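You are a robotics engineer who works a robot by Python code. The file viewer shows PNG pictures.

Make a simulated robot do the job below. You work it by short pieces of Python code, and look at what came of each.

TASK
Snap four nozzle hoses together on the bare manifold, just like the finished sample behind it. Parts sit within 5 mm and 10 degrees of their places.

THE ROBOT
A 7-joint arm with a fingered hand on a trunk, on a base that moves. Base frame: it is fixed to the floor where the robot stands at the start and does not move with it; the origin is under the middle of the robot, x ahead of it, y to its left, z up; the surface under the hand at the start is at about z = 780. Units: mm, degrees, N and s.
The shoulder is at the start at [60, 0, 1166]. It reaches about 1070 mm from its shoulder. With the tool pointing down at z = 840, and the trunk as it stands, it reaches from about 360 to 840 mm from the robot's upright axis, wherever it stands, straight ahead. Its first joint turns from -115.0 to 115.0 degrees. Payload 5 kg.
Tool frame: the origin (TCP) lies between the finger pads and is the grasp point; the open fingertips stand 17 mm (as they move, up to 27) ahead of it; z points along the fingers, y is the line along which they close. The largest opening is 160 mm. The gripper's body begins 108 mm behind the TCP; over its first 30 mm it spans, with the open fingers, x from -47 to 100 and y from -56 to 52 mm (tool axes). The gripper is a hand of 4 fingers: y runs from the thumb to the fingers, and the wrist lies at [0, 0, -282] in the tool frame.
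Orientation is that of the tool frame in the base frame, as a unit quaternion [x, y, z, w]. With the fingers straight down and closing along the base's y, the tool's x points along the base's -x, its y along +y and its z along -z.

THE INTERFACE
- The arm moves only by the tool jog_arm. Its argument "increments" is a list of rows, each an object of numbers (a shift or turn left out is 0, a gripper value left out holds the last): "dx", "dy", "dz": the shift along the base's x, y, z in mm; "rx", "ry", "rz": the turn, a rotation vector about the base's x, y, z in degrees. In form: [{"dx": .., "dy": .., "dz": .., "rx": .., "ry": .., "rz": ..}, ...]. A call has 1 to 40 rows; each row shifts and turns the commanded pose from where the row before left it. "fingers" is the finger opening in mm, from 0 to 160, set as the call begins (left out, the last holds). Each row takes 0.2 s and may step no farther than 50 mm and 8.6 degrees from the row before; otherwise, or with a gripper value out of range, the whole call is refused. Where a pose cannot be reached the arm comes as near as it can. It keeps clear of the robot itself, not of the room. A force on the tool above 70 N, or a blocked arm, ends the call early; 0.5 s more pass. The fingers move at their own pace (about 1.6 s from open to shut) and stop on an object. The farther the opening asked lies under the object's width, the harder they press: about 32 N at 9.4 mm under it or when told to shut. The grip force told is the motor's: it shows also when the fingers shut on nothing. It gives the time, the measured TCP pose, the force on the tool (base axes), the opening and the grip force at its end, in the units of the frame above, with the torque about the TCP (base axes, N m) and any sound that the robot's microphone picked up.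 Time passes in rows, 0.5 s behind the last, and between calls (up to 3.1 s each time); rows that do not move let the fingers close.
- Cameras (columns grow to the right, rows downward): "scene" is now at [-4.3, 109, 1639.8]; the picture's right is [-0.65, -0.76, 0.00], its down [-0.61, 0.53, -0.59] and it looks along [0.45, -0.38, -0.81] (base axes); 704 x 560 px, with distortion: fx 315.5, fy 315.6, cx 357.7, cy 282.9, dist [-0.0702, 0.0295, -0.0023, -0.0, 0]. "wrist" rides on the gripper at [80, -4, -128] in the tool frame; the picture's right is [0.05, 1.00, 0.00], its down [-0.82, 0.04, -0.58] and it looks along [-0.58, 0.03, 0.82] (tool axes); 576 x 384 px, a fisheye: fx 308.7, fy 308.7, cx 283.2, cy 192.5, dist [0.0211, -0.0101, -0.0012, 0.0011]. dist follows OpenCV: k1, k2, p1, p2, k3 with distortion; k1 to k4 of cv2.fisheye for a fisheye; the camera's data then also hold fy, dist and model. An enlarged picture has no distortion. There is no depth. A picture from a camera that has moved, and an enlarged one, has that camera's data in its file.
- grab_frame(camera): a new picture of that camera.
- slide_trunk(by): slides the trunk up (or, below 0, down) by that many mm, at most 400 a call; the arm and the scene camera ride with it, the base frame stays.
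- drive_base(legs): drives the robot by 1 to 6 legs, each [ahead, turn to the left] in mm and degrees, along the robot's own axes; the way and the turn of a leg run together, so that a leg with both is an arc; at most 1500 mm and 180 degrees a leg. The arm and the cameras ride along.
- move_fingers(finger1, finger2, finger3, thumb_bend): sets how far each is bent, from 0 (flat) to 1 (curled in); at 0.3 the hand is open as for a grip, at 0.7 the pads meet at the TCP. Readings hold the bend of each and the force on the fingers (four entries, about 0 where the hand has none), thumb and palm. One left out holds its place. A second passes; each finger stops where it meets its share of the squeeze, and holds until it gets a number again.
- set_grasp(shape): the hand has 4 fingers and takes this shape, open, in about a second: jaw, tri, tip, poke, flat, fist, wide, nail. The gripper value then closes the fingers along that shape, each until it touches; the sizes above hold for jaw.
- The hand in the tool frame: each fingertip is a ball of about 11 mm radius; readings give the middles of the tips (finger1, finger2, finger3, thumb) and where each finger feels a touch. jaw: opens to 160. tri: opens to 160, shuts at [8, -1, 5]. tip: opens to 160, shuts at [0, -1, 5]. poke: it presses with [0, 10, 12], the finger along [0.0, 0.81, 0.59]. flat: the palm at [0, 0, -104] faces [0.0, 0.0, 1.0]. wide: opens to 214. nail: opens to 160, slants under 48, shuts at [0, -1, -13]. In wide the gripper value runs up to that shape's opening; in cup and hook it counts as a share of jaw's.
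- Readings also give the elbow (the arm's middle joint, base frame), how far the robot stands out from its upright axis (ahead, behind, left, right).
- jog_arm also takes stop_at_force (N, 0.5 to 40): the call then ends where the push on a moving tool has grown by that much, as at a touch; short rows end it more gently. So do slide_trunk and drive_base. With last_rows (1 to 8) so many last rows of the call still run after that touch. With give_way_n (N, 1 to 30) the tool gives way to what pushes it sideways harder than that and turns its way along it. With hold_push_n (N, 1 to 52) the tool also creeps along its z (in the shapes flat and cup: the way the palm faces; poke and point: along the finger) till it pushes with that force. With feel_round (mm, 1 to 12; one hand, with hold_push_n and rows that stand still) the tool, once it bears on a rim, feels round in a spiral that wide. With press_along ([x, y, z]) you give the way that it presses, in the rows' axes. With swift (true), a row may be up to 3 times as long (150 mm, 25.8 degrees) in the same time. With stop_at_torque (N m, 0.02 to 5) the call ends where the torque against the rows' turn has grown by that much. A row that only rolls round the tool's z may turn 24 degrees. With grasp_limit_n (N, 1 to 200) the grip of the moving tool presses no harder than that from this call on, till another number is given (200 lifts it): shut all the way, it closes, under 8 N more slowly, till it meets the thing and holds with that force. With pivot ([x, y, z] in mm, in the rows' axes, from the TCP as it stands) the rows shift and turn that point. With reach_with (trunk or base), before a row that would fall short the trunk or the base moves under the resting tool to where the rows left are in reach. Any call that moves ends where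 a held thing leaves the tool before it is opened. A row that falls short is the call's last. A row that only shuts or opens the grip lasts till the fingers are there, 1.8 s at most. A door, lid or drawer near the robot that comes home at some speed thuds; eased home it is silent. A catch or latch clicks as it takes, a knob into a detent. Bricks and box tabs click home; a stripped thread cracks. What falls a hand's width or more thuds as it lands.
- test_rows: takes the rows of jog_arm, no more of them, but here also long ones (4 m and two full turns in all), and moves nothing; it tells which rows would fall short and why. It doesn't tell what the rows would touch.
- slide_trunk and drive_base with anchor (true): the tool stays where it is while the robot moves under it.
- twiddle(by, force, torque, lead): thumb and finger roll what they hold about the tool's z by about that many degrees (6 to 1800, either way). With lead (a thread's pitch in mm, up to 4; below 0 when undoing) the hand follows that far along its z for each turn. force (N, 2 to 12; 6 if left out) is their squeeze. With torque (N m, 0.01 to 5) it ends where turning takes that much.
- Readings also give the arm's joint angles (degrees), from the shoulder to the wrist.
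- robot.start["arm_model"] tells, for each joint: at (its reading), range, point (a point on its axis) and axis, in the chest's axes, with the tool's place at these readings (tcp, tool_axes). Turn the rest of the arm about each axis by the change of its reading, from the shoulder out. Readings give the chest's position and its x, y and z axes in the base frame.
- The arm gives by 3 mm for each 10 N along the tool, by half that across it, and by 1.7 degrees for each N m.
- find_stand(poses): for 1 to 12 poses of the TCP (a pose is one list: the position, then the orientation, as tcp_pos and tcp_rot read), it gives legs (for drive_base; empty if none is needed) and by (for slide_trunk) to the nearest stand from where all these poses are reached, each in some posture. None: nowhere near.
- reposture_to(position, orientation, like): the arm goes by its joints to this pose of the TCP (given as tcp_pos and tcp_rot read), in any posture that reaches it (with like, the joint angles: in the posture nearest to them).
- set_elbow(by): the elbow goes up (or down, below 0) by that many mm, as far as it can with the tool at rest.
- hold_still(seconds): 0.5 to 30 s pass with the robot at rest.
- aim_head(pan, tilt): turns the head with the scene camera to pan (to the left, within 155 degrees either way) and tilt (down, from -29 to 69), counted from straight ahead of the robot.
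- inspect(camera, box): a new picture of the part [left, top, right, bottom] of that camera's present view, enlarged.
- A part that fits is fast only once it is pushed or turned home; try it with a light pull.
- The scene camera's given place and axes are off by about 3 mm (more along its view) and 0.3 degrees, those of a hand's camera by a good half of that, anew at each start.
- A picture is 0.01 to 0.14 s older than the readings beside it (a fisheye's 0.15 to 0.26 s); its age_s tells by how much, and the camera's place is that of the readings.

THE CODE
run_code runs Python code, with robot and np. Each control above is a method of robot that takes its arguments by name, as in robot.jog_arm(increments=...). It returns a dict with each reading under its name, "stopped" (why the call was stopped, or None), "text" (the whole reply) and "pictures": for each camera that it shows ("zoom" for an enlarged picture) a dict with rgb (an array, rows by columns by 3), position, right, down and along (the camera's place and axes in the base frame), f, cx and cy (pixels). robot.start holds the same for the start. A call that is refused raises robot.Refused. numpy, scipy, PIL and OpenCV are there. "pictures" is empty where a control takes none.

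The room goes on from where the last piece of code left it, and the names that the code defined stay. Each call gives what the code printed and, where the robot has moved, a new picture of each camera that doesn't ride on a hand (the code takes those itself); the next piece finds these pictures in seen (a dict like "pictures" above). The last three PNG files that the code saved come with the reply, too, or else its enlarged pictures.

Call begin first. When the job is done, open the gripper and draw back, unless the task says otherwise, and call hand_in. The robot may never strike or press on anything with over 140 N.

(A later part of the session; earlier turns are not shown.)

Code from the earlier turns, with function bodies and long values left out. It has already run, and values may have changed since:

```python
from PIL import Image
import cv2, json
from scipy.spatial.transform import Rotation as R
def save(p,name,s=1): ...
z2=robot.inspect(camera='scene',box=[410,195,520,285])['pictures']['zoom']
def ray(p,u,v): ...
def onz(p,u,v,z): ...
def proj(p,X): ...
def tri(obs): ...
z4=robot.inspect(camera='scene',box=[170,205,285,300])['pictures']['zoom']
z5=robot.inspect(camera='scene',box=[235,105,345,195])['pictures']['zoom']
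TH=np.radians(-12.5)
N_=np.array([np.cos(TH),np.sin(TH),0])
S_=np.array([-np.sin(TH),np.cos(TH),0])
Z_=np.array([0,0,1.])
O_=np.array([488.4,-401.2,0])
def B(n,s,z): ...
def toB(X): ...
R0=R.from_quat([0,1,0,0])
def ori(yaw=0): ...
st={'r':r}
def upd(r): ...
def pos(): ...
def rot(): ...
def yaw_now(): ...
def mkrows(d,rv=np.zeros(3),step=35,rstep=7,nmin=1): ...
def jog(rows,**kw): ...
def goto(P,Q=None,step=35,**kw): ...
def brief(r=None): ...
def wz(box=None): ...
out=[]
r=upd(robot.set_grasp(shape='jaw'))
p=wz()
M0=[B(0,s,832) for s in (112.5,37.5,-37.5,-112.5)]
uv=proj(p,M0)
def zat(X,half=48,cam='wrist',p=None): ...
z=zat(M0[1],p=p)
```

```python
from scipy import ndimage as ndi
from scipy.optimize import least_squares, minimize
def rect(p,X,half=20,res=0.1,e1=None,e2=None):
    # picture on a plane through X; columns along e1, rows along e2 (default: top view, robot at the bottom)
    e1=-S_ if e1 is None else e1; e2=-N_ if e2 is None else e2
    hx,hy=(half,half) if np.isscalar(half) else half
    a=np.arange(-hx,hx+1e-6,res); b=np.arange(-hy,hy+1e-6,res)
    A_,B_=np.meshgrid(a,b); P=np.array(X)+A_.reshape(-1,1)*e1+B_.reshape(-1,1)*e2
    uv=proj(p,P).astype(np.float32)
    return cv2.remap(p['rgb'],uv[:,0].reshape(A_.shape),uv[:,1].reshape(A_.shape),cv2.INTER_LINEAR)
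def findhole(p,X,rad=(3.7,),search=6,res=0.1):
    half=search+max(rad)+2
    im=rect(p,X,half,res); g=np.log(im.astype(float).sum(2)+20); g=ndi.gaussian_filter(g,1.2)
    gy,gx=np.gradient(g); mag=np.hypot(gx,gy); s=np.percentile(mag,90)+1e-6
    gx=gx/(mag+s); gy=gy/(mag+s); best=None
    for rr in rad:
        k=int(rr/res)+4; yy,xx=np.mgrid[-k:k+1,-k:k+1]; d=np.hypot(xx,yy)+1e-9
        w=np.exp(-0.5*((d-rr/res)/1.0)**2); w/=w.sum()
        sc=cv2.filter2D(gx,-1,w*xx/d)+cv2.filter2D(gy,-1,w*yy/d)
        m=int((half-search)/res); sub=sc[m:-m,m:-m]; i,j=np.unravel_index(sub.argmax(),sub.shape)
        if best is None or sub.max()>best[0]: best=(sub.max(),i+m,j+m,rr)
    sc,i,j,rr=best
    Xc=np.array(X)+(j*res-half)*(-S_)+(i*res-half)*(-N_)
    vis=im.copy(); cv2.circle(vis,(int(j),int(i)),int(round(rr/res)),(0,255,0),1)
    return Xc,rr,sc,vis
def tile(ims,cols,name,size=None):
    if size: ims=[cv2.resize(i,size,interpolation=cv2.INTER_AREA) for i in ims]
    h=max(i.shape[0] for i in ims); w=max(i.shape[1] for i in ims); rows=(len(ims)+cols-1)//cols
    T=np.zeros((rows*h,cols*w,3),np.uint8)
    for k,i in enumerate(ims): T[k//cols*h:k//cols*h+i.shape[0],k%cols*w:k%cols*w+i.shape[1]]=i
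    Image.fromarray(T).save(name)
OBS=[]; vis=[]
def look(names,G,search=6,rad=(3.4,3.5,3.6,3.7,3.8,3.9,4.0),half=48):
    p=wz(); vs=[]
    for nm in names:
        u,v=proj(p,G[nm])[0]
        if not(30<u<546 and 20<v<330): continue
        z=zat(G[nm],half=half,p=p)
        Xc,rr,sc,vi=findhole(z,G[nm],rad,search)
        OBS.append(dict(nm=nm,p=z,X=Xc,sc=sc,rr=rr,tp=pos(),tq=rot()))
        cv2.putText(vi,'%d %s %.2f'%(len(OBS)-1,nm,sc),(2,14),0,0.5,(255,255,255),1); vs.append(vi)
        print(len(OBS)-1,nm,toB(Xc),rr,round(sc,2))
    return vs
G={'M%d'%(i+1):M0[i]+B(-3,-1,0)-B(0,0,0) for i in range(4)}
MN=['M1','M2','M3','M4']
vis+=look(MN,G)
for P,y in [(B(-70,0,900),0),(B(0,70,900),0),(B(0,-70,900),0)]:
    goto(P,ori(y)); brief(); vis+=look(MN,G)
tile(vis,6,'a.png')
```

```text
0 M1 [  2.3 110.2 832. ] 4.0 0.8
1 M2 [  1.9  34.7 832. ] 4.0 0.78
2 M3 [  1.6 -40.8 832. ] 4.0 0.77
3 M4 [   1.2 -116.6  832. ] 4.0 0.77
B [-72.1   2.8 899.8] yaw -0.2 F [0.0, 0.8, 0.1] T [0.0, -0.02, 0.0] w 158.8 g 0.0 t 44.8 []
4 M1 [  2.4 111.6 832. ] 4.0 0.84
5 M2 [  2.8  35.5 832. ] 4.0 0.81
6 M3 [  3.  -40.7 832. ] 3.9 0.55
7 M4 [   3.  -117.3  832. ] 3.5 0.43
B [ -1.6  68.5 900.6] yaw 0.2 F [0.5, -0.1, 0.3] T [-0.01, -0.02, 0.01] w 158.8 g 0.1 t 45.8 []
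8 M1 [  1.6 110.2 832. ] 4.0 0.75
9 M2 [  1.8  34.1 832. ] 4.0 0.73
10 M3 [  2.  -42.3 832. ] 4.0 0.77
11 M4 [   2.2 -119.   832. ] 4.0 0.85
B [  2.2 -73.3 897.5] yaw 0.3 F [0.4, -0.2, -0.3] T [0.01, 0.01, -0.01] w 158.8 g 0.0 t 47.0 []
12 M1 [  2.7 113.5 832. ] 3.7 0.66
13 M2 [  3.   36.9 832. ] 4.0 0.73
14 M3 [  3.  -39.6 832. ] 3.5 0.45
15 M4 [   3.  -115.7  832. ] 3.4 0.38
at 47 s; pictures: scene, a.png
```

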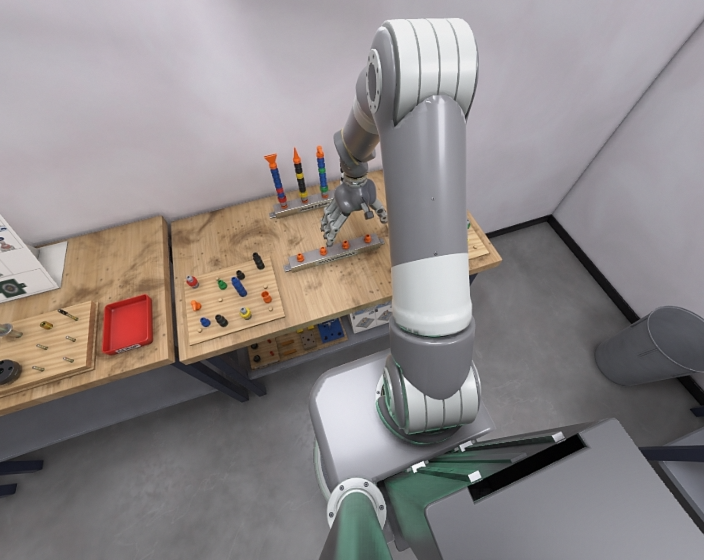

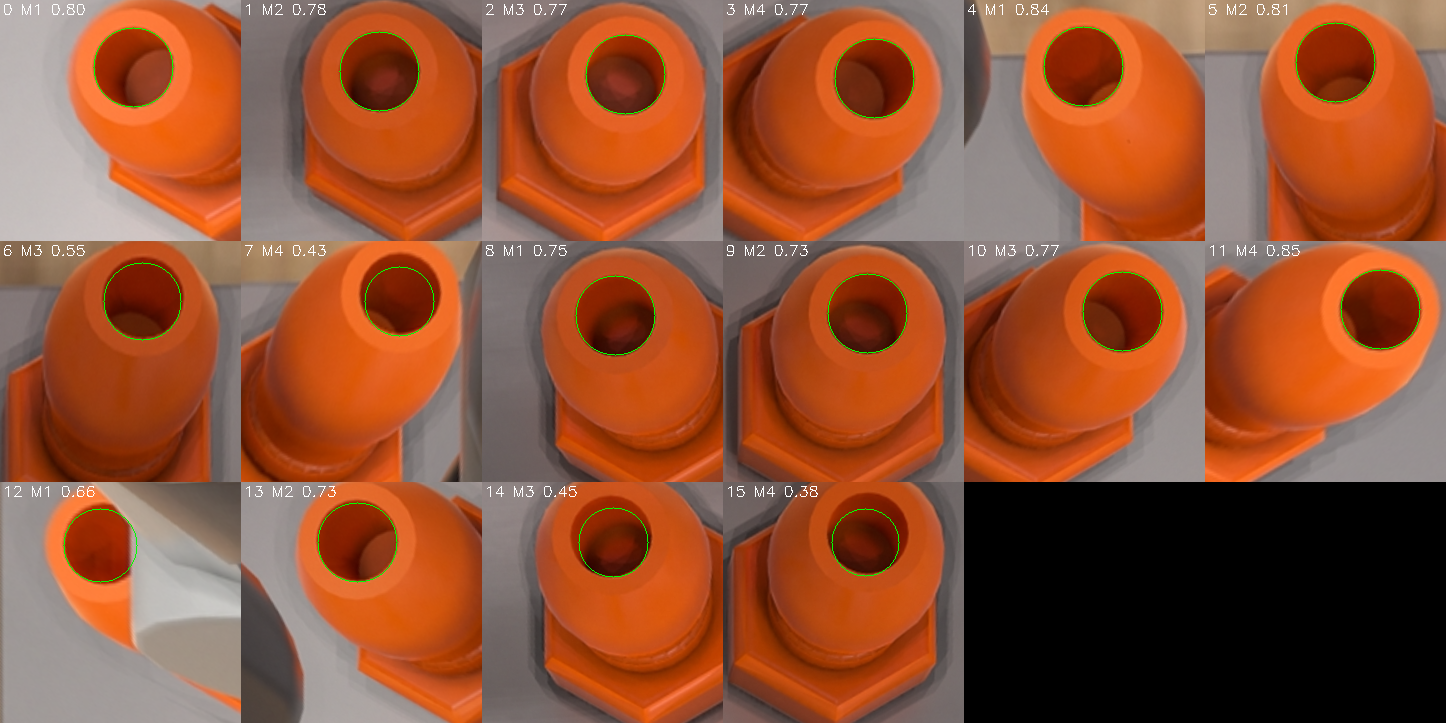

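```python
G={'M%d'%(i+1):B(2,s,835) for i,s in enumerate((110,35,-40,-115))}
OBS=[]; vis=[]
def settle(t=0.5): return upd(robot.hold_still(seconds=t))
for P,y in [(B(0,-70,900),0),(B(-70,0,900),0),(B(0,70,900),0),(B(0,0,900),45),(B(0,30,900),85),(B(0,0,960),0),(B(0,0,900),-45),(B(0,-30,900),-85)]:
    goto(P,ori(y)); a=pos(); settle(); brief(); print('  moved',pos()-a, st['r']['joint angles']); vis+=look(MN,G,rad=(4.0,),search=5)
tile(vis,8,'a.png',(180,180))
```

```text
B [  0.6 -69.7 901.1] yaw -0.2 F [-0.2, -0.2, -0.3] T [-0.02, 0.0, 0.01] w 158.8 g 0.1 t 48.0 []
  moved [ 0.1 -0.4 -0.1] [11.0, 35.0, 4.4, 105.7, -16.0, 45.8, -105.2]
0 M1 [  6.2 105.  835. ] 4.0 0.15
1 M2 [  1.7  35.8 835. ] 4.0 0.81
2 M3 [  1.9 -39.3 835. ] 4.0 0.72
3 M4 [   2.2 -114.3  835. ] 4.0 0.72
B [-70.6   0.9 899.7] yaw -0.2 F [-0.5, 0.2, -0.3] T [-0.02, 0.0, -0.02] w 158.8 g 0.0 t 49.6 []
  moved [-0.7  0.6  1.8] [4.4, 27.6, 5.3, 119.8, -14.5, 38.1, -94.6]
4 M1 [  0.4 109.3 835. ] 4.0 0.82
5 M2 [  0.8  34.5 835. ] 4.0 0.84
6 M3 [  1.2 -40.4 835. ] 4.0 0.82
7 M4 [   1.5 -115.4  835. ] 4.0 0.85
B [ -0.8  70.8 897.5] yaw 0.3 F [0.2, 0.5, 1.0] T [0.01, -0.02, 0.01] w 158.8 g 0.0 t 51.1 []
  moved [ 0.2 -0.3 -0.2] [-2.5, 35.2, 6.1, 105.7, -16.8, 45.5, -90.0]
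8 M1 [  0.1 109.7 835. ] 4.0 0.76
9 M2 [  0.4  34.3 835. ] 4.0 0.73
10 M3 [  0.6 -41.3 835. ] 4.0 0.82
11 M4 [   0.9 -117.2  835. ] 4.0 0.88
B [ -0.9  -0.7 901.9] yaw 44.9 F [0.3, -0.5, 0.0] T [0.01, 0.01, -0.01] w 158.8 g 0.0 t 53.4 []
  moved [0.1 0.  0.1] [13.6, 35.4, 16.6, 106.4, -26.7, 46.8, -135.1]
12 M1 [  1.2 110.3 835. ] 4.0 0.85
13 M2 [  1.2  35.5 835. ] 4.0 0.8
14 M3 [  1.3 -39.5 835. ] 4.0 0.73
B [  0.6  31.6 899.7] yaw 85.1 F [-0.3, 0.2, -0.2] T [0.02, -0.01, -0.01] w 158.8 g 0.0 t 55.5 []
  moved [-0.2  0.   0.1] [17.2, 37.3, 25.7, 106.3, -36.0, 48.1, -165.3]
15 M1 [  1.3 108.4 835. ] 4.0 0.85
16 M2 [  1.4  33.  835. ] 4.0 0.75
B [ -0.6  -1.1 960.2] yaw -0.0 F [-0.3, 0.0, 0.2] T [0.03, -0.03, -0.02] w 158.8 g 0.1 t 58.9 []
  moved [ 0.2  0.1 -0.4] [7.9, 28.8, 9.5, 105.5, -20.5, 53.8, -98.7]
17 M1 [  1.1 109.9 835. ] 4.0 0.77
18 M2 [  1.3  34.9 835. ] 4.0 0.78
19 M3 [  1.5 -40.4 835. ] 4.0 0.76
20 M4 [   1.6 -115.8  835. ] 4.0 0.81
B [  0.7   0.4 899.6] yaw -45.0 F [0.5, -0.5, 0.8] T [0.01, -0.01, 0.04] w 158.8 g 0.1 t 61.2 []
  moved [0.1 0.  0.1] [-0.5, 34.4, -0.7, 106.7, -11.1, 45.1, -56.5]
21 M1 [  1.1 111.9 835. ] 4.0 0.71
22 M2 [  1.4  36.9 835. ] 4.0 0.77
23 M3 [  1.7 -38.3 835. ] 4.0 0.79
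24 M4 [   2.1 -113.7  835. ] 4.0 0.87
B [  0.5 -30.3 900.2] yaw -85.1 F [0.7, 0.6, -0.1] T [0.01, -0.01, 0.0] w 158.8 g 0.0 t 63.1 []
  moved [0.1 0.  0. ] [-5.8, 35.0, -11.4, 106.5, -1.5, 46.0, -27.8]
25 M2 [  2.3  37.3 835. ] 4.0 0.64
26 M3 [  2.5 -38.3 835. ] 4.0 0.75
27 M4 [   2.5 -113.7  835. ] 4.0 0.86
at 63 s; pictures: scene, a.png
```

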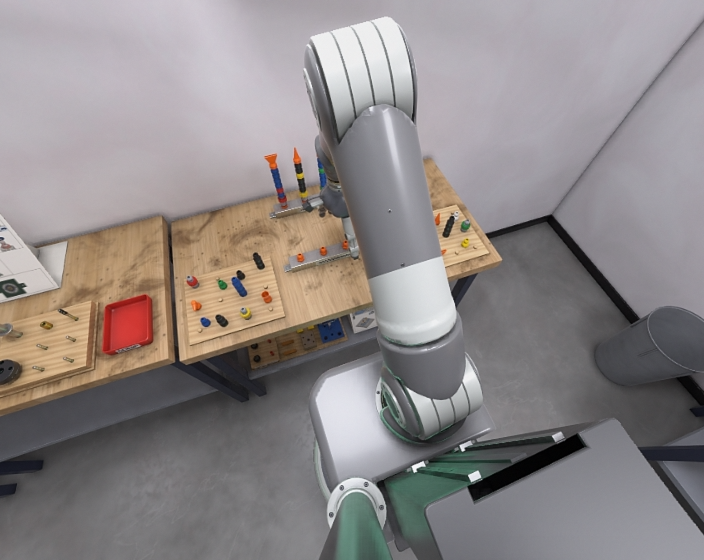

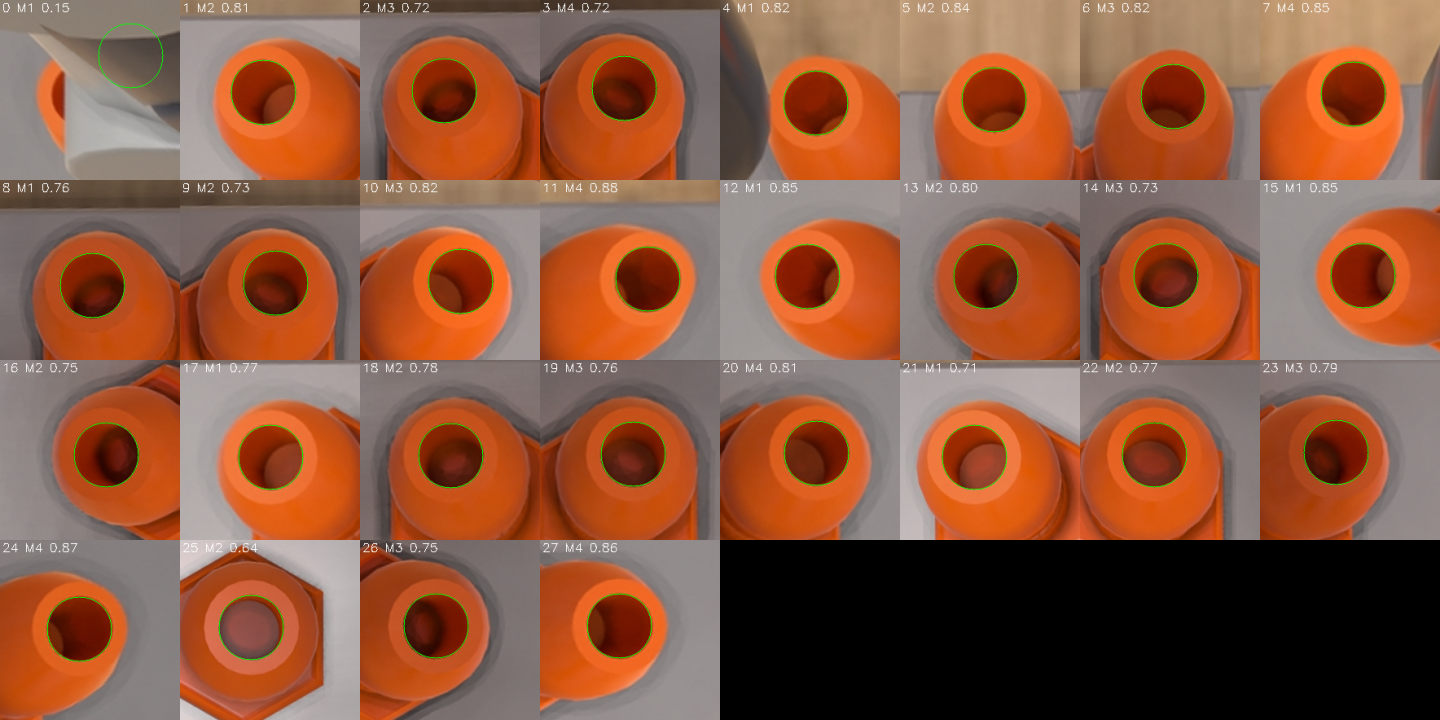

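```python
CAL=np.zeros(6)
def corr(p,c=None):
    c=CAL if c is None else c
    if p.get('corrected'): return p
    M=np.stack([p['right'],p['down'],p['along']],1)
    q=dict(p); q['position']=np.array(p['position'])+M@c[:3]
    M2=M@R.from_rotvec(np.radians(c[3:6])).as_matrix()
    q['right'],q['down'],q['along']=M2.T; q['corrected']=True
    return q
good=[o for o in OBS if o['sc']>0.55]
for o in good: o['uv']=proj(o['p'],o['X'])[0]
def resid(x):
    rs=[]
    for o in good:
        X=x[6:].reshape(-1,3)[MN.index(o['nm'])]
        q=corr(o['p'],x[:6]); d=np.linalg.norm(X-q['position'])
        rs+=list((proj(q,X)[0]-o['uv'])/q['f']*d/0.4)
    rs+=list(x[:3]/2.0)+list(x[3:6]/0.2)
    return np.array(rs)
x0=np.r_[np.zeros(6),np.concatenate([G[n] for n in MN])]
sol=least_squares(resid,x0)
np.set_printoptions(precision=2)
print(sol.x[:6]); print([toB(X) for X in sol.x[6:].reshape(-1,3)])
print(np.sqrt(np.diag(np.linalg.inv(sol.jac.T@sol.jac))))
print((sol.fun[:-6]*0.4).reshape(-1,2).T)
o=good[0]; print('cam in tool',o['tq'].inv().apply(o['p']['position']-o['tp']))
for o in good[::4]: print(o['tq'].inv().apply(o['p']['position']-o['tp']), o['tq'].inv().apply(o['p']['along'])*100)
```

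```text
[-2.09  1.51  1.28 -0.04  0.61 -0.26]
[array([  1.09, 109.73, 836.7 ]), array([  1.91,  35.13, 836.72]), array([  2.61, -39.24, 837.13]), array([   3.58, -113.98,  836.69])]
[0.44 1.21 1.65 0.12 0.11 0.08 0.31 0.3  2.12 0.2  0.18 2.08 0.22 0.21 2.08 0.27 0.36 2.1 ]
[[ 0.17  0.49 -0.14  0.27  0.2   0.06 -0.58  0.41  0.51  0.55  0.63 -0.36 -0.67 -0.84 -0.39 -0.36  0.21  0.22  0.47  0.33 -0.31 -0.42 -0.53 -0.8
   0.21  0.05  0.27]
 [-0.37 -0.18 -0.27  0.49  0.5   0.72  0.72 -0.02 -0.02  0.14  0.09 -0.61 -0.67 -0.72  0.54  0.8  -0.73 -0.64 -0.57 -0.47  0.37  0.29  0.28  0.22
   0.37 -0.08 -0.16]]
cam in tool [  80.38   -3.77 -126.41]
[  80.38   -3.77 -126.41] [-57.54   3.29  81.74]
[  81.14   -4.58 -127.34] [-57.69   3.    81.62]
[  81.95   -4.03 -129.84] [-57.7    2.95  81.62]
[  78.97   -3.62 -127.6 ] [-57.87   3.06  81.5 ]
[  80.46   -4.85 -128.8 ] [-57.73   3.    81.6 ]
[  82.17   -5.56 -127.58] [-57.68   2.67  81.64]
[  81.76   -6.47 -129.28] [-57.56   3.11  81.72]
at 63 s; pictures: none, as the robot has not moved
```

```python
camT=np.mean([o['tq'].inv().apply(o['p']['position']-o['tp']) for o in good],0)
def camM(p): return np.stack([p['right'],p['down'],p['along']],1)
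camR=R.from_matrix([o['tq'].inv().as_matrix()@camM(o['p']) for o in good]).mean()
print(camT,camR.as_matrix())
def mix(o,a,b):
    q=dict(o['p']); q['position']=(1-a)*q['position']+a*(o['tp']+o['tq'].apply(camT))
    r1=R.from_matrix(camM(q)); r2=o['tq']*camR
    M=(R.from_rotvec((r2*r1.inv()).as_rotvec()*b)*r1).as_matrix(); q['right'],q['down'],q['along']=M.T
    return q
for a,b in [(0,0),(0.25,0),(0.5,0),(1,0),(0,1),(0.5,0.5),(1,1)]:
    qs=[mix(o,a,b) for o in good]
    def resid(x):
        rs=[]
        for o,qq in zip(good,qs):
            X=x[6:].reshape(-1,3)[MN.index(o['nm'])]
            q=corr(qq,x[:6]); d=np.linalg.norm(X-q['position'])
            rs+=list((proj(q,X)[0]-o['uv'])/q['f']*d/0.4)
        rs+=list(x[:3]/2.0)+list(x[3:6]/0.2)
        return np.array(rs)
    s_=least_squares(resid,x0); print(a,b,np.std(s_.fun[:-6])*0.4,s_.x[:6],toB(s_.x[6:9]))
for i in range(3):
    r=settle(); p=wz(); print(r['tcp_pos'],p['position'],r['chest position'],r['joint angles'])
for i in range(5):
    r=jog([{'dz':2}]); r=settle(); p=wz(); print(r['tcp_pos'],p['position'],r['chest position'])
```

```text
[  81.08   -4.6  -128.23] [[ 0.05 -0.82 -0.58]
 [ 1.    0.04  0.03]
 [ 0.   -0.58  0.82]]
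0 0 0.4569735635987165 [-2.1   1.5   1.28 -0.04  0.62 -0.26] [  1.09 109.75 836.66]
0.25 0 0.35981836673126405 [-1.94  1.51  1.28 -0.1   0.51 -0.26] [  1.42 109.4  836.92]
0.5 0 0.30789989780780447 [-1.78  1.53  1.28 -0.16  0.41 -0.26] [  1.74 109.04 837.18]
1 0 0.398875793607908 [-1.44  1.55  1.28 -0.28  0.21 -0.26] [  2.37 108.34 837.7 ]
0 1 0.5610509167358985 [-2.17  0.9   0.65 -0.23  0.63 -0.3 ] [  1.13 110.16 836.52]
0.5 0.5 0.38941246268865676 [-1.81  1.19  1.02 -0.25  0.42 -0.28] [  1.76 109.25 837.04]
1 1 0.6137257132402474 [-1.49  1.14  0.39 -0.47  0.22 -0.31] [  2.41 108.74 837.89]
[482.3, -430.9, 900.1] [ 486.8 -349.2 1029.5] [-88.1, -281.5, 1165.1] [-5.8, 35.0, -11.4, 106.5, -1.5, 46.0, -27.8]
[482.3, -430.9, 900.1] [ 486.8 -349.2 1029.6] [-88.1, -281.5, 1165.1] [-5.8, 35.0, -11.4, 106.5, -1.5, 46.0, -27.8]
[482.3, -430.9, 900.1] [ 486.8 -349.2 1029.6] [-88.1, -281.5, 1165.1] [-5.8, 35.0, -11.4, 106.5, -1.5, 46.0, -27.8]
[480.9, -431.9, 903.6] [ 486.6 -350.3 1030.4] [-88.1, -281.5, 1165.1]
[481.3, -430.5, 905.0] [ 487.4 -350.8 1032.6] [-88.1, -281.5, 1165.1]
[482.7, -431.6, 906.2] [ 487.7 -351.5 1034.5] [-88.1, -281.5, 1165.1]
[480.9, -430.3, 908.1] [ 487.8 -349.9 1036.9] [-88.1, -281.5, 1165.1]
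[483.1, -431.4, 910.6] [ 488.  -350.1 1040.6] [-88.0, -281.5, 1165.1]
at 70 s; pictures: scene
```

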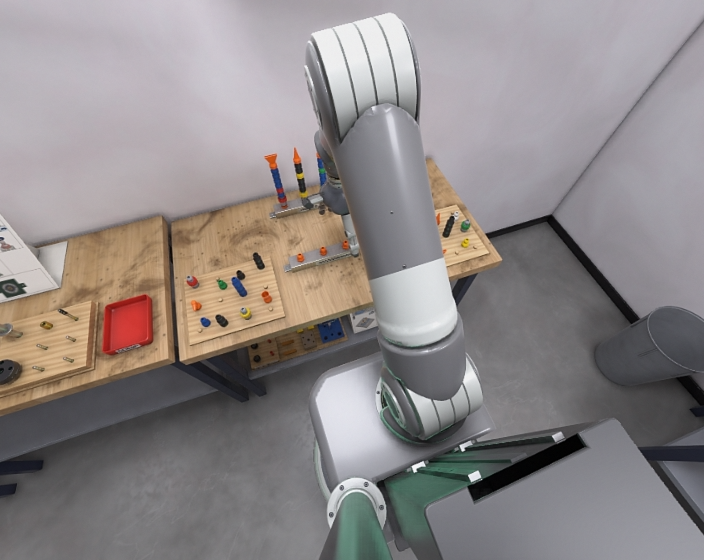

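```python
CAL=np.array([-1.78,1.53,1.28,-0.16,0.41,-0.26])
def cam(p):
    q=dict(p); q['position']=0.5*np.array(p['position'])+0.5*(pos()+rot().apply(camT))
    return corr(q)
goto(B(-60,0,1060),ori(0)); settle()
p=wz(); 
ZS=[]
for s in (112,37,-38,-113):
    ZS.append(cam(zat(B(236,s,925),half=96,p=p)))
tile([z['rgb'][::-1,::-1] for z in ZS],2,'a.png')
goto(B(-100,0,1130),ori(0)); settle()
save(wz(),'b.png',2)
```

```text
at 75 s; pictures: scene, a.png, b.png
```

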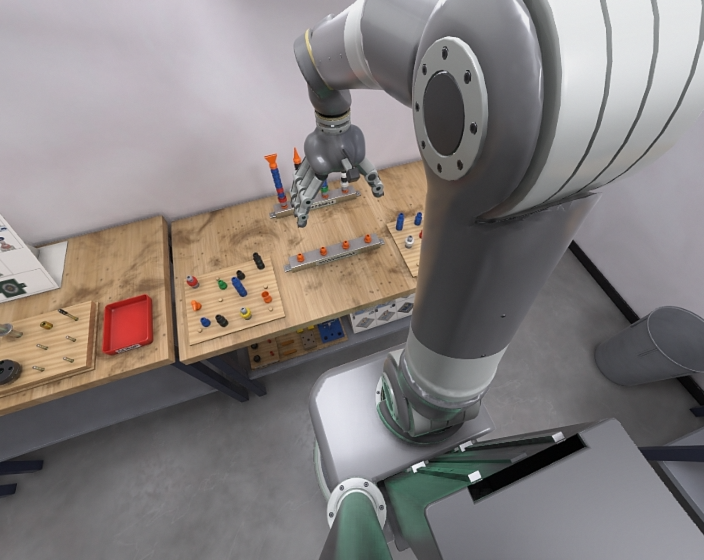

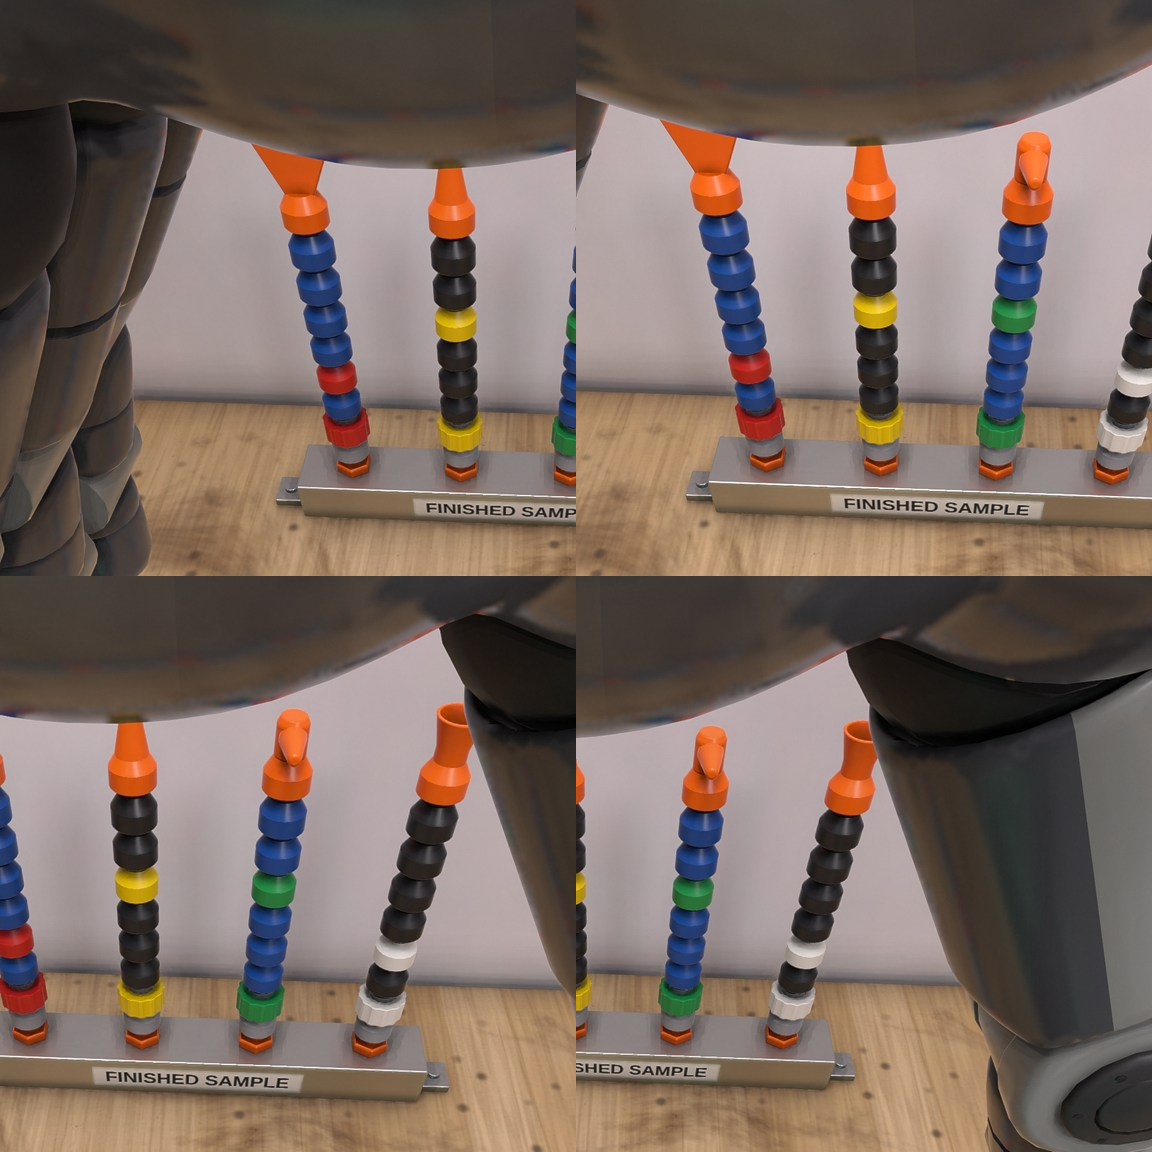

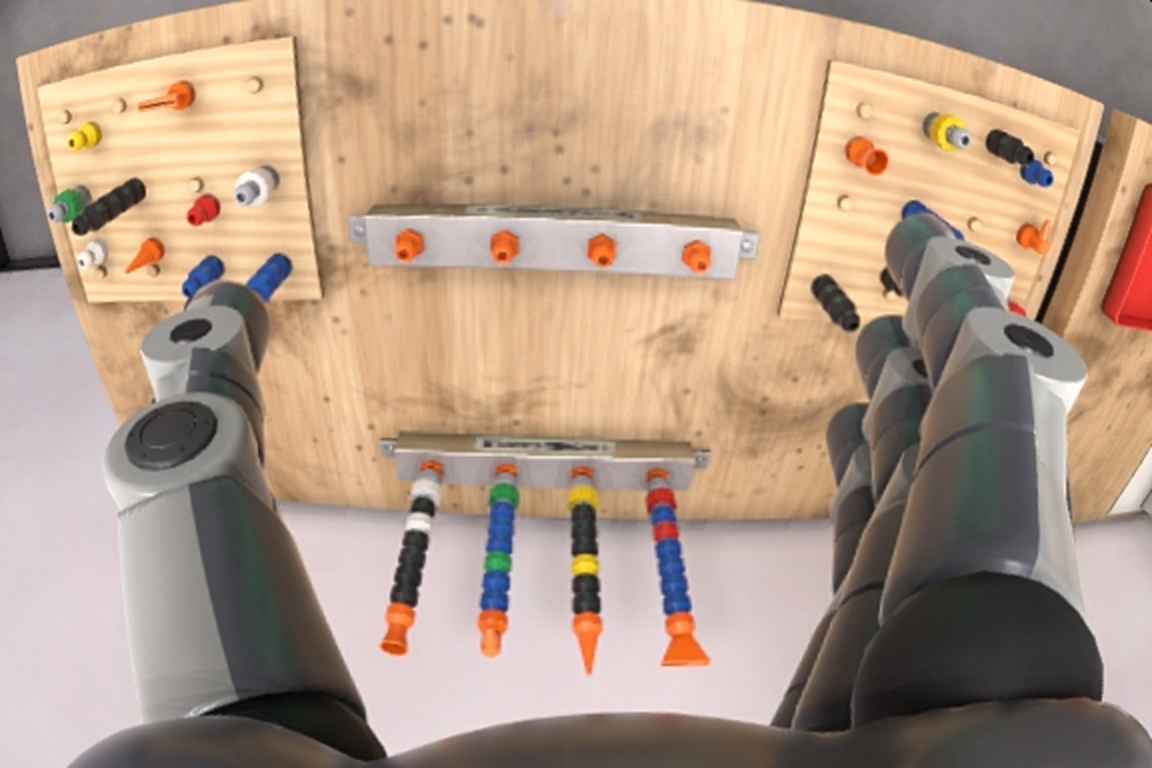

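```python
p=wz()
za=cam(zat(B(236,0,925),half=105,p=p))
def grid(im,X,half,res,step=10,vert=True):
    im=im.copy(); hx,hy=half
    for k in range(-int(hy//step),int(hy//step)+1):
        y=int(round((k*step+hy)/res)); cv2.line(im,(0,y),(im.shape[1],y),(0,255,255),1) if k%2==0 else None
        if k%2==0: cv2.putText(im,'%d'%(X[2]-k*step),(2,y-2),0,0.45,(255,255,255),1)
    return im
X=B(236,0,930); im=rect(za,X,(150,140),0.3,-S_,-Z_); Image.fromarray(grid(im,X,(150,140),0.3)).save('a.png')
goto(B(215,0,1150),ori(0)); settle(); p=wz()
zb=cam(zat(B(236,75,1040),half=110,p=p)); zc=cam(zat(B(236,-40,1040),half=110,p=p))
tile([rect(zb,B(236,112,1045),40,0.15),rect(zc,B(236,-38,1035),40,0.15)],2,'b.png'); save(p,'c.png',2)
```

```text
at 78 s; pictures: scene, a.png, b.png, c.png
```

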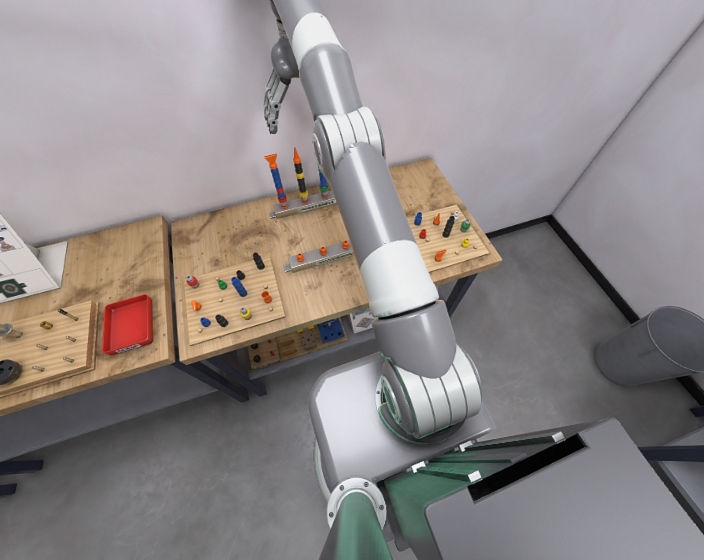

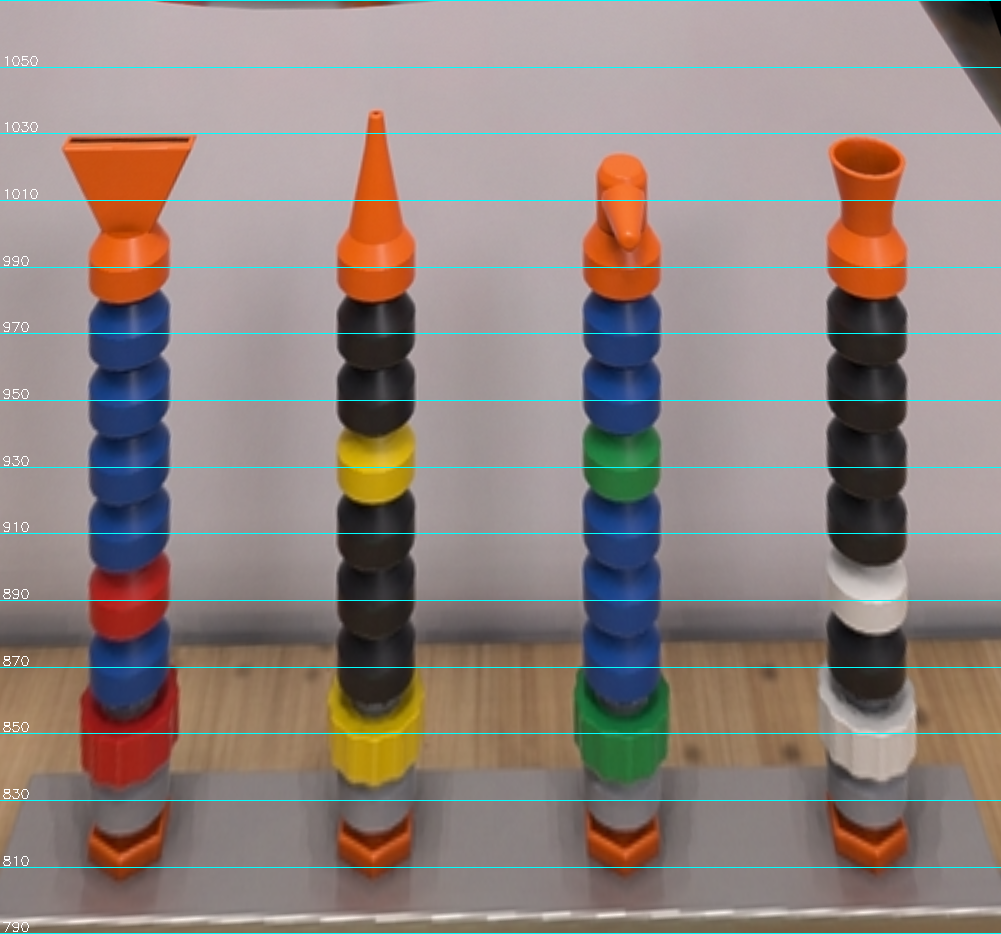

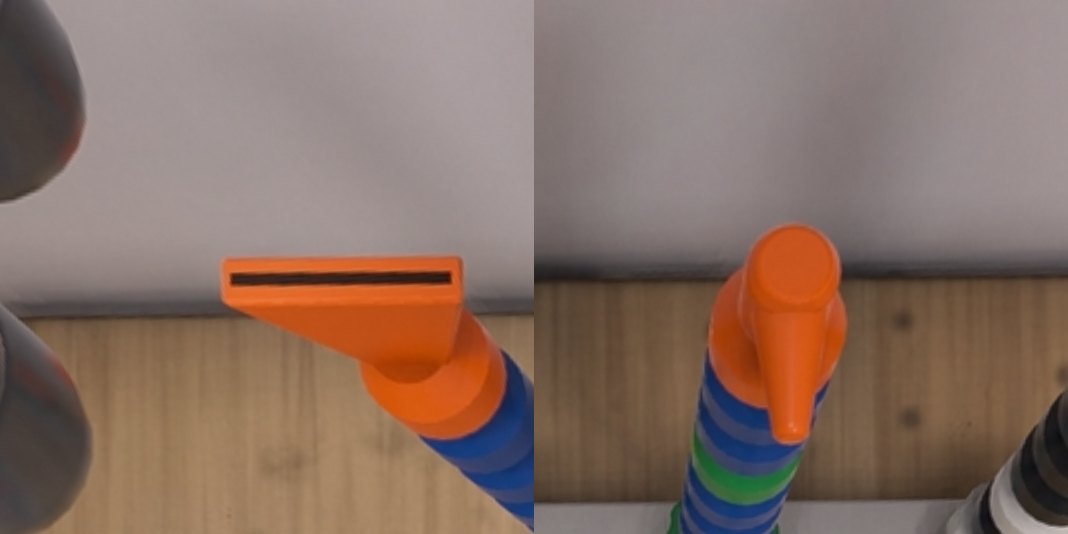

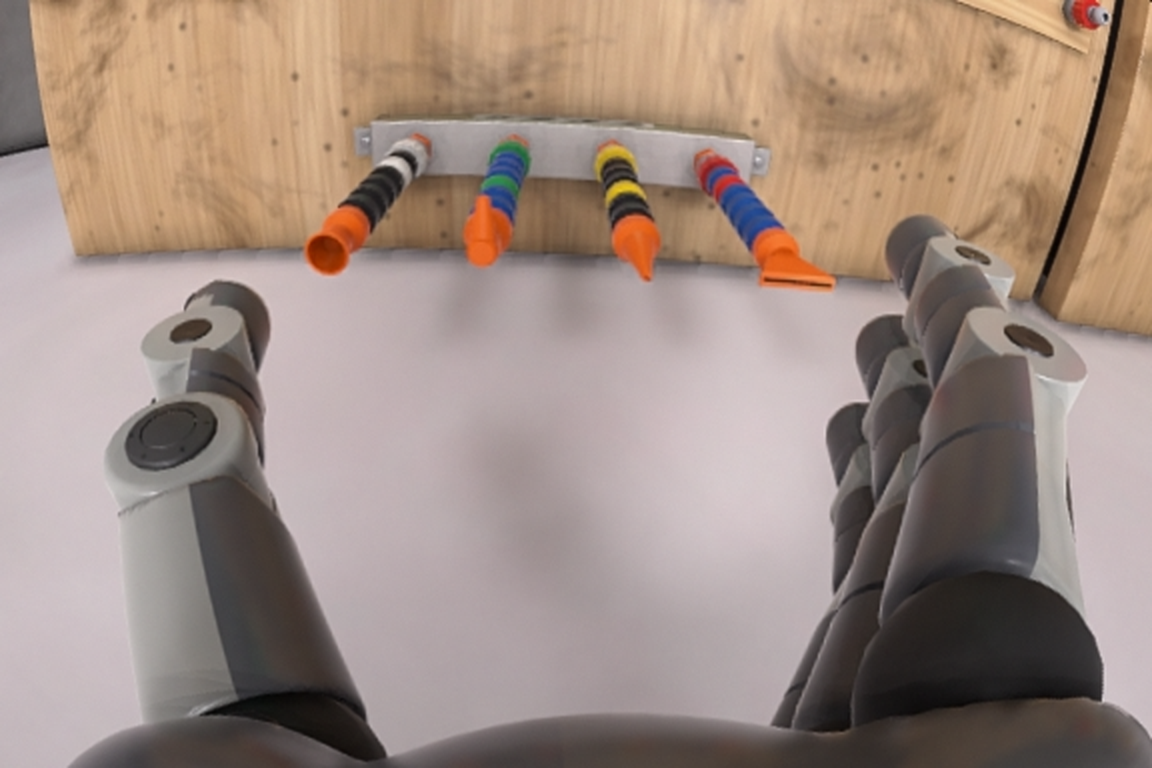

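```python
goto(B(-40,0,1130),ori(0))
# pixel of each part's foot
L={'vR':(140,228),'g1':(295,236),'k1':(396,188),'k3':(506,137),'b4':(405,272),'side':(151,340),'b1':(199,420),'k2':(296,421),'vY':(426,385),'flare':(537,302)}
Rr={'b3':(115,256),'b2':(206,218),'cone':(309,206),'w1':(398,170),'k4':(378,262),'vG':(466,224),'r1':(255,283),'vW':(194,343),'y1':(497,302),'flat':(376,391)}
H={'v':54,'1':34,'2':54,'3':74,'4':94}
def hgt(n): return H['v'] if n[0]=='v' else H.get(n[-1],45)
for d,zz in ((L,z4),(Rr,z2)):
    for n,uv in d.items():
        X=onz(zz,*uv,792); X[2]=790+hgt(n); G[n]=X; print(n,toB(X))
NOZ=['side','flare','cone','flat']
OBS=[]
def look(names,G,search=6,rad=(4.0,),half=48,pr=True):
    p=wz(); vs=[]
    for nm in names:
        u,v=proj(p,G[nm])[0]
        if not(30<u<546 and 20<v<330): continue
        z=cam(zat(G[nm],half=half,p=p))
        Xc,rr,sc,vi=findhole(z,G[nm],rad,search)
        OBS.append(dict(nm=nm,p=z,X=Xc,sc=sc,rr=rr,tp=pos(),tq=rot(),uv=proj(z,Xc)[0]))
        cv2.putText(vi,'%d %s %.2f'%(len(OBS)-1,nm,sc),(2,20),0,0.7,(255,255,255),2); vs.append(vi)
        if pr: print(len(OBS)-1,nm,toB(Xc),rr,round(sc,2))
    return vs
goto(B(-40,350,1040),ori(0)); settle(); PL=cam(wz()); save(PL,'b.png',2)
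vis=look(list(L),G,search=12); tile(vis,5,'a.png',(240,240))
```

```text
vR [ 25.23 446.   844.  ]
g1 [ -9.47 362.81 824.  ]
k1 [  6.63 303.52 824.  ]
k3 [ 23.82 236.83 864.  ]
b4 [-55.34 307.04 884.  ]
side [-56.07 445.9  835.  ]
b1 [-117.62  425.45  824.  ]
k2 [-135.25  376.27  844.  ]
vY [-135.    306.92  844.  ]
flare [-100.08  240.31  835.  ]
b3 [  25.   -235.52  864.  ]
b2 [  25.36 -304.33  844.  ]
cone [   3.77 -367.25  835.  ]
w1 [   2.96 -437.44  824.  ]
k4 [ -54.22 -373.38  884.  ]
vG [ -54.28 -442.62  844.  ]
r1 [ -33.15 -296.59  824.  ]
vW [ -55.1 -234.8  844. ]
y1 [-113.56 -414.29  824.  ]
flat [-134.36 -304.72  835.  ]
0 vR [ 28.13 445.5  844.  ] 4.0 0.72
1 g1 [ -3.37 362.61 824.  ] 4.0 0.82
2 k1 [ 13.13 304.42 824.  ] 4.0 0.72
3 k3 [ 30.62 239.13 864.  ] 4.0 0.75
4 b4 [-48.94 307.44 884.  ] 4.0 0.67
5 side [-66.57 436.7  835.  ] 4.0 0.27
6 flare [-88.78 238.51 835.  ] 4.0 0.3
at 84 s; pictures: scene, b.png, a.png
```

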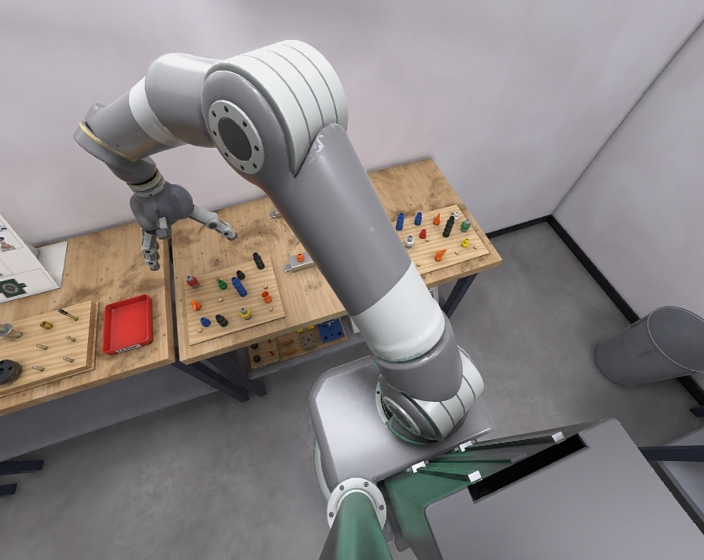

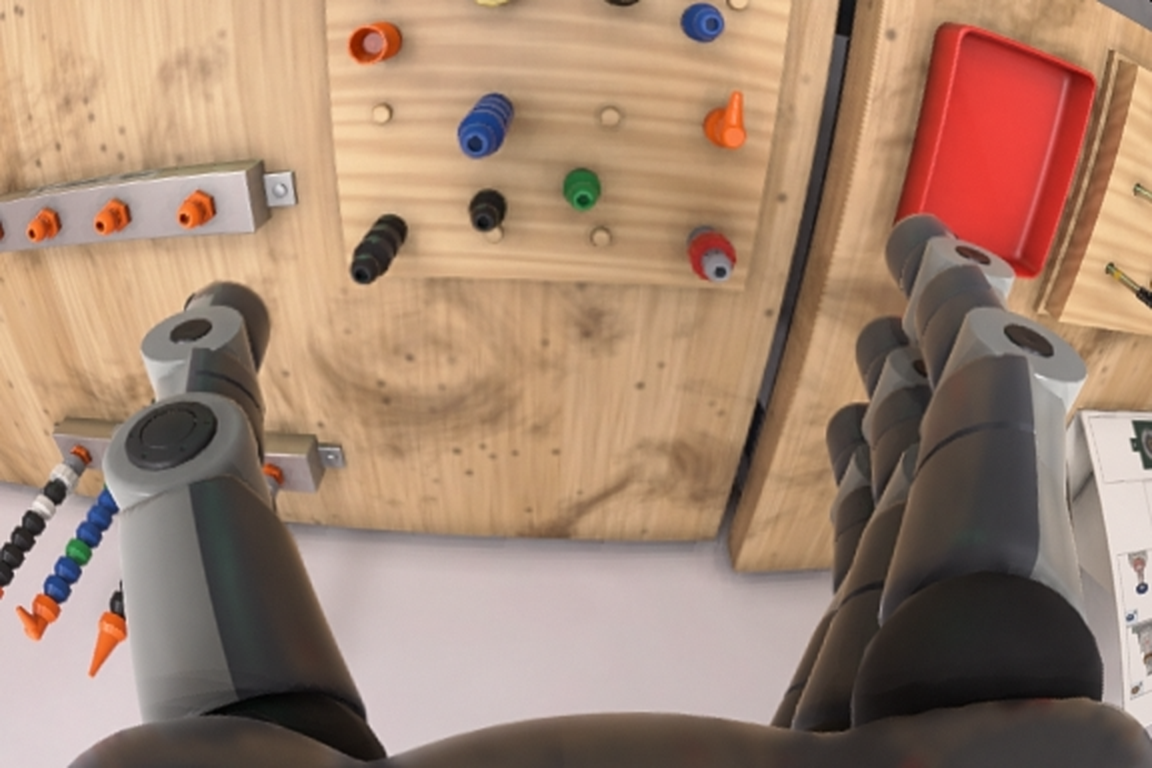

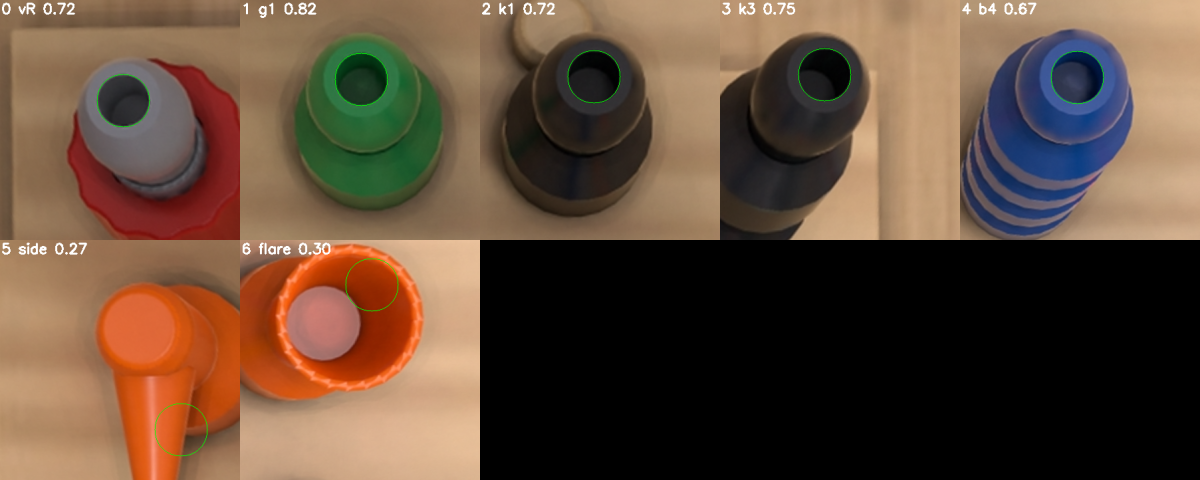

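```python
for n in L: G[n]=G[n]+6*N_
LB=[n for n in L if n not in NOZ]; RB=[n for n in Rr if n not in NOZ]
vis=[]; FULL={}
for k,P in enumerate([B(-130,400,960),B(-130,280,960),B(-50,280,960),B(-50,400,960)]):
    goto(P,ori(0)); settle(); vis+=look(LB,G,search=8,pr=False)
    p=wz()
    for n in ('side','flare'):
        if 20<proj(p,G[n])[0][1]<330: FULL[n,k]=cam(zat(G[n],half=60,p=p))
tile(vis,8,'a.png',(170,170))
goto(B(-50,300,1000)); goto(B(-50,-280,1000))
vis=[]
for k,P in enumerate([B(-50,-280,960),B(-50,-400,960),B(-130,-400,960),B(-130,-280,960)]):
    goto(P,ori(0)); settle(); vis+=look(RB,G,search=8,pr=False)
    p=wz()
    for n in ('cone','flat'):
        if 20<proj(p,G[n])[0][1]<330: FULL[n,k]=cam(zat(G[n],half=60,p=p))
tile(vis,8,'b.png',(170,170))
def solve(nm,th=0.55):
    ob=[(o['p'],*o['uv']) for o in OBS if o['nm']==nm and o['sc']>th]
    return tri(ob)
for n in LB+RB:
    try: X,e=solve(n); print(n,toB(X),e)
    except Exception as ex: print(n,ex)
```

```text
vR [ 29.92 447.24 840.45] [0.6, 0.4, 0.4, 0.3]
g1 [ -2.16 363.15 821.37] [0.5, 0.5, 0.7, 0.6, 0.2]
k1 [ 14.5  304.45 821.33] [0.5, 0.6, 0.7, 0.5, 0.1]
k3 [ 31.02 238.72 863.17] [0.2, 0.3, 0.4]
b4 [-47.82 307.34 880.74] [0.4, 0.5, 0.6, 0.5, 0.0]
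b1 [-111.65  425.99  820.61] [0.4, 0.6, 0.7, 0.4]
k2 [-127.7   376.6   840.05] [0.2, 0.5, 0.7]
vY [-126.96  307.11  838.33] [0.2, 0.2]
b3 [  30.84 -242.63  863.55] [0.0, 0.0]
b2 [  32.06 -311.47  843.13] [0.1, 0.1]
w1 [-366.47 -167.79 1285.36] [0.0]
k4 [ -46.07 -381.53  881.75] [0.3, 0.3]
vG [  583.4  -1708.25 -1033.72] [0.0]
r1 [ -25.55 -303.89  823.25] [0.0, 0.0]
vW Singular matrix
y1 Singular matrix
at 102 s; pictures: scene, a.png, b.png
```

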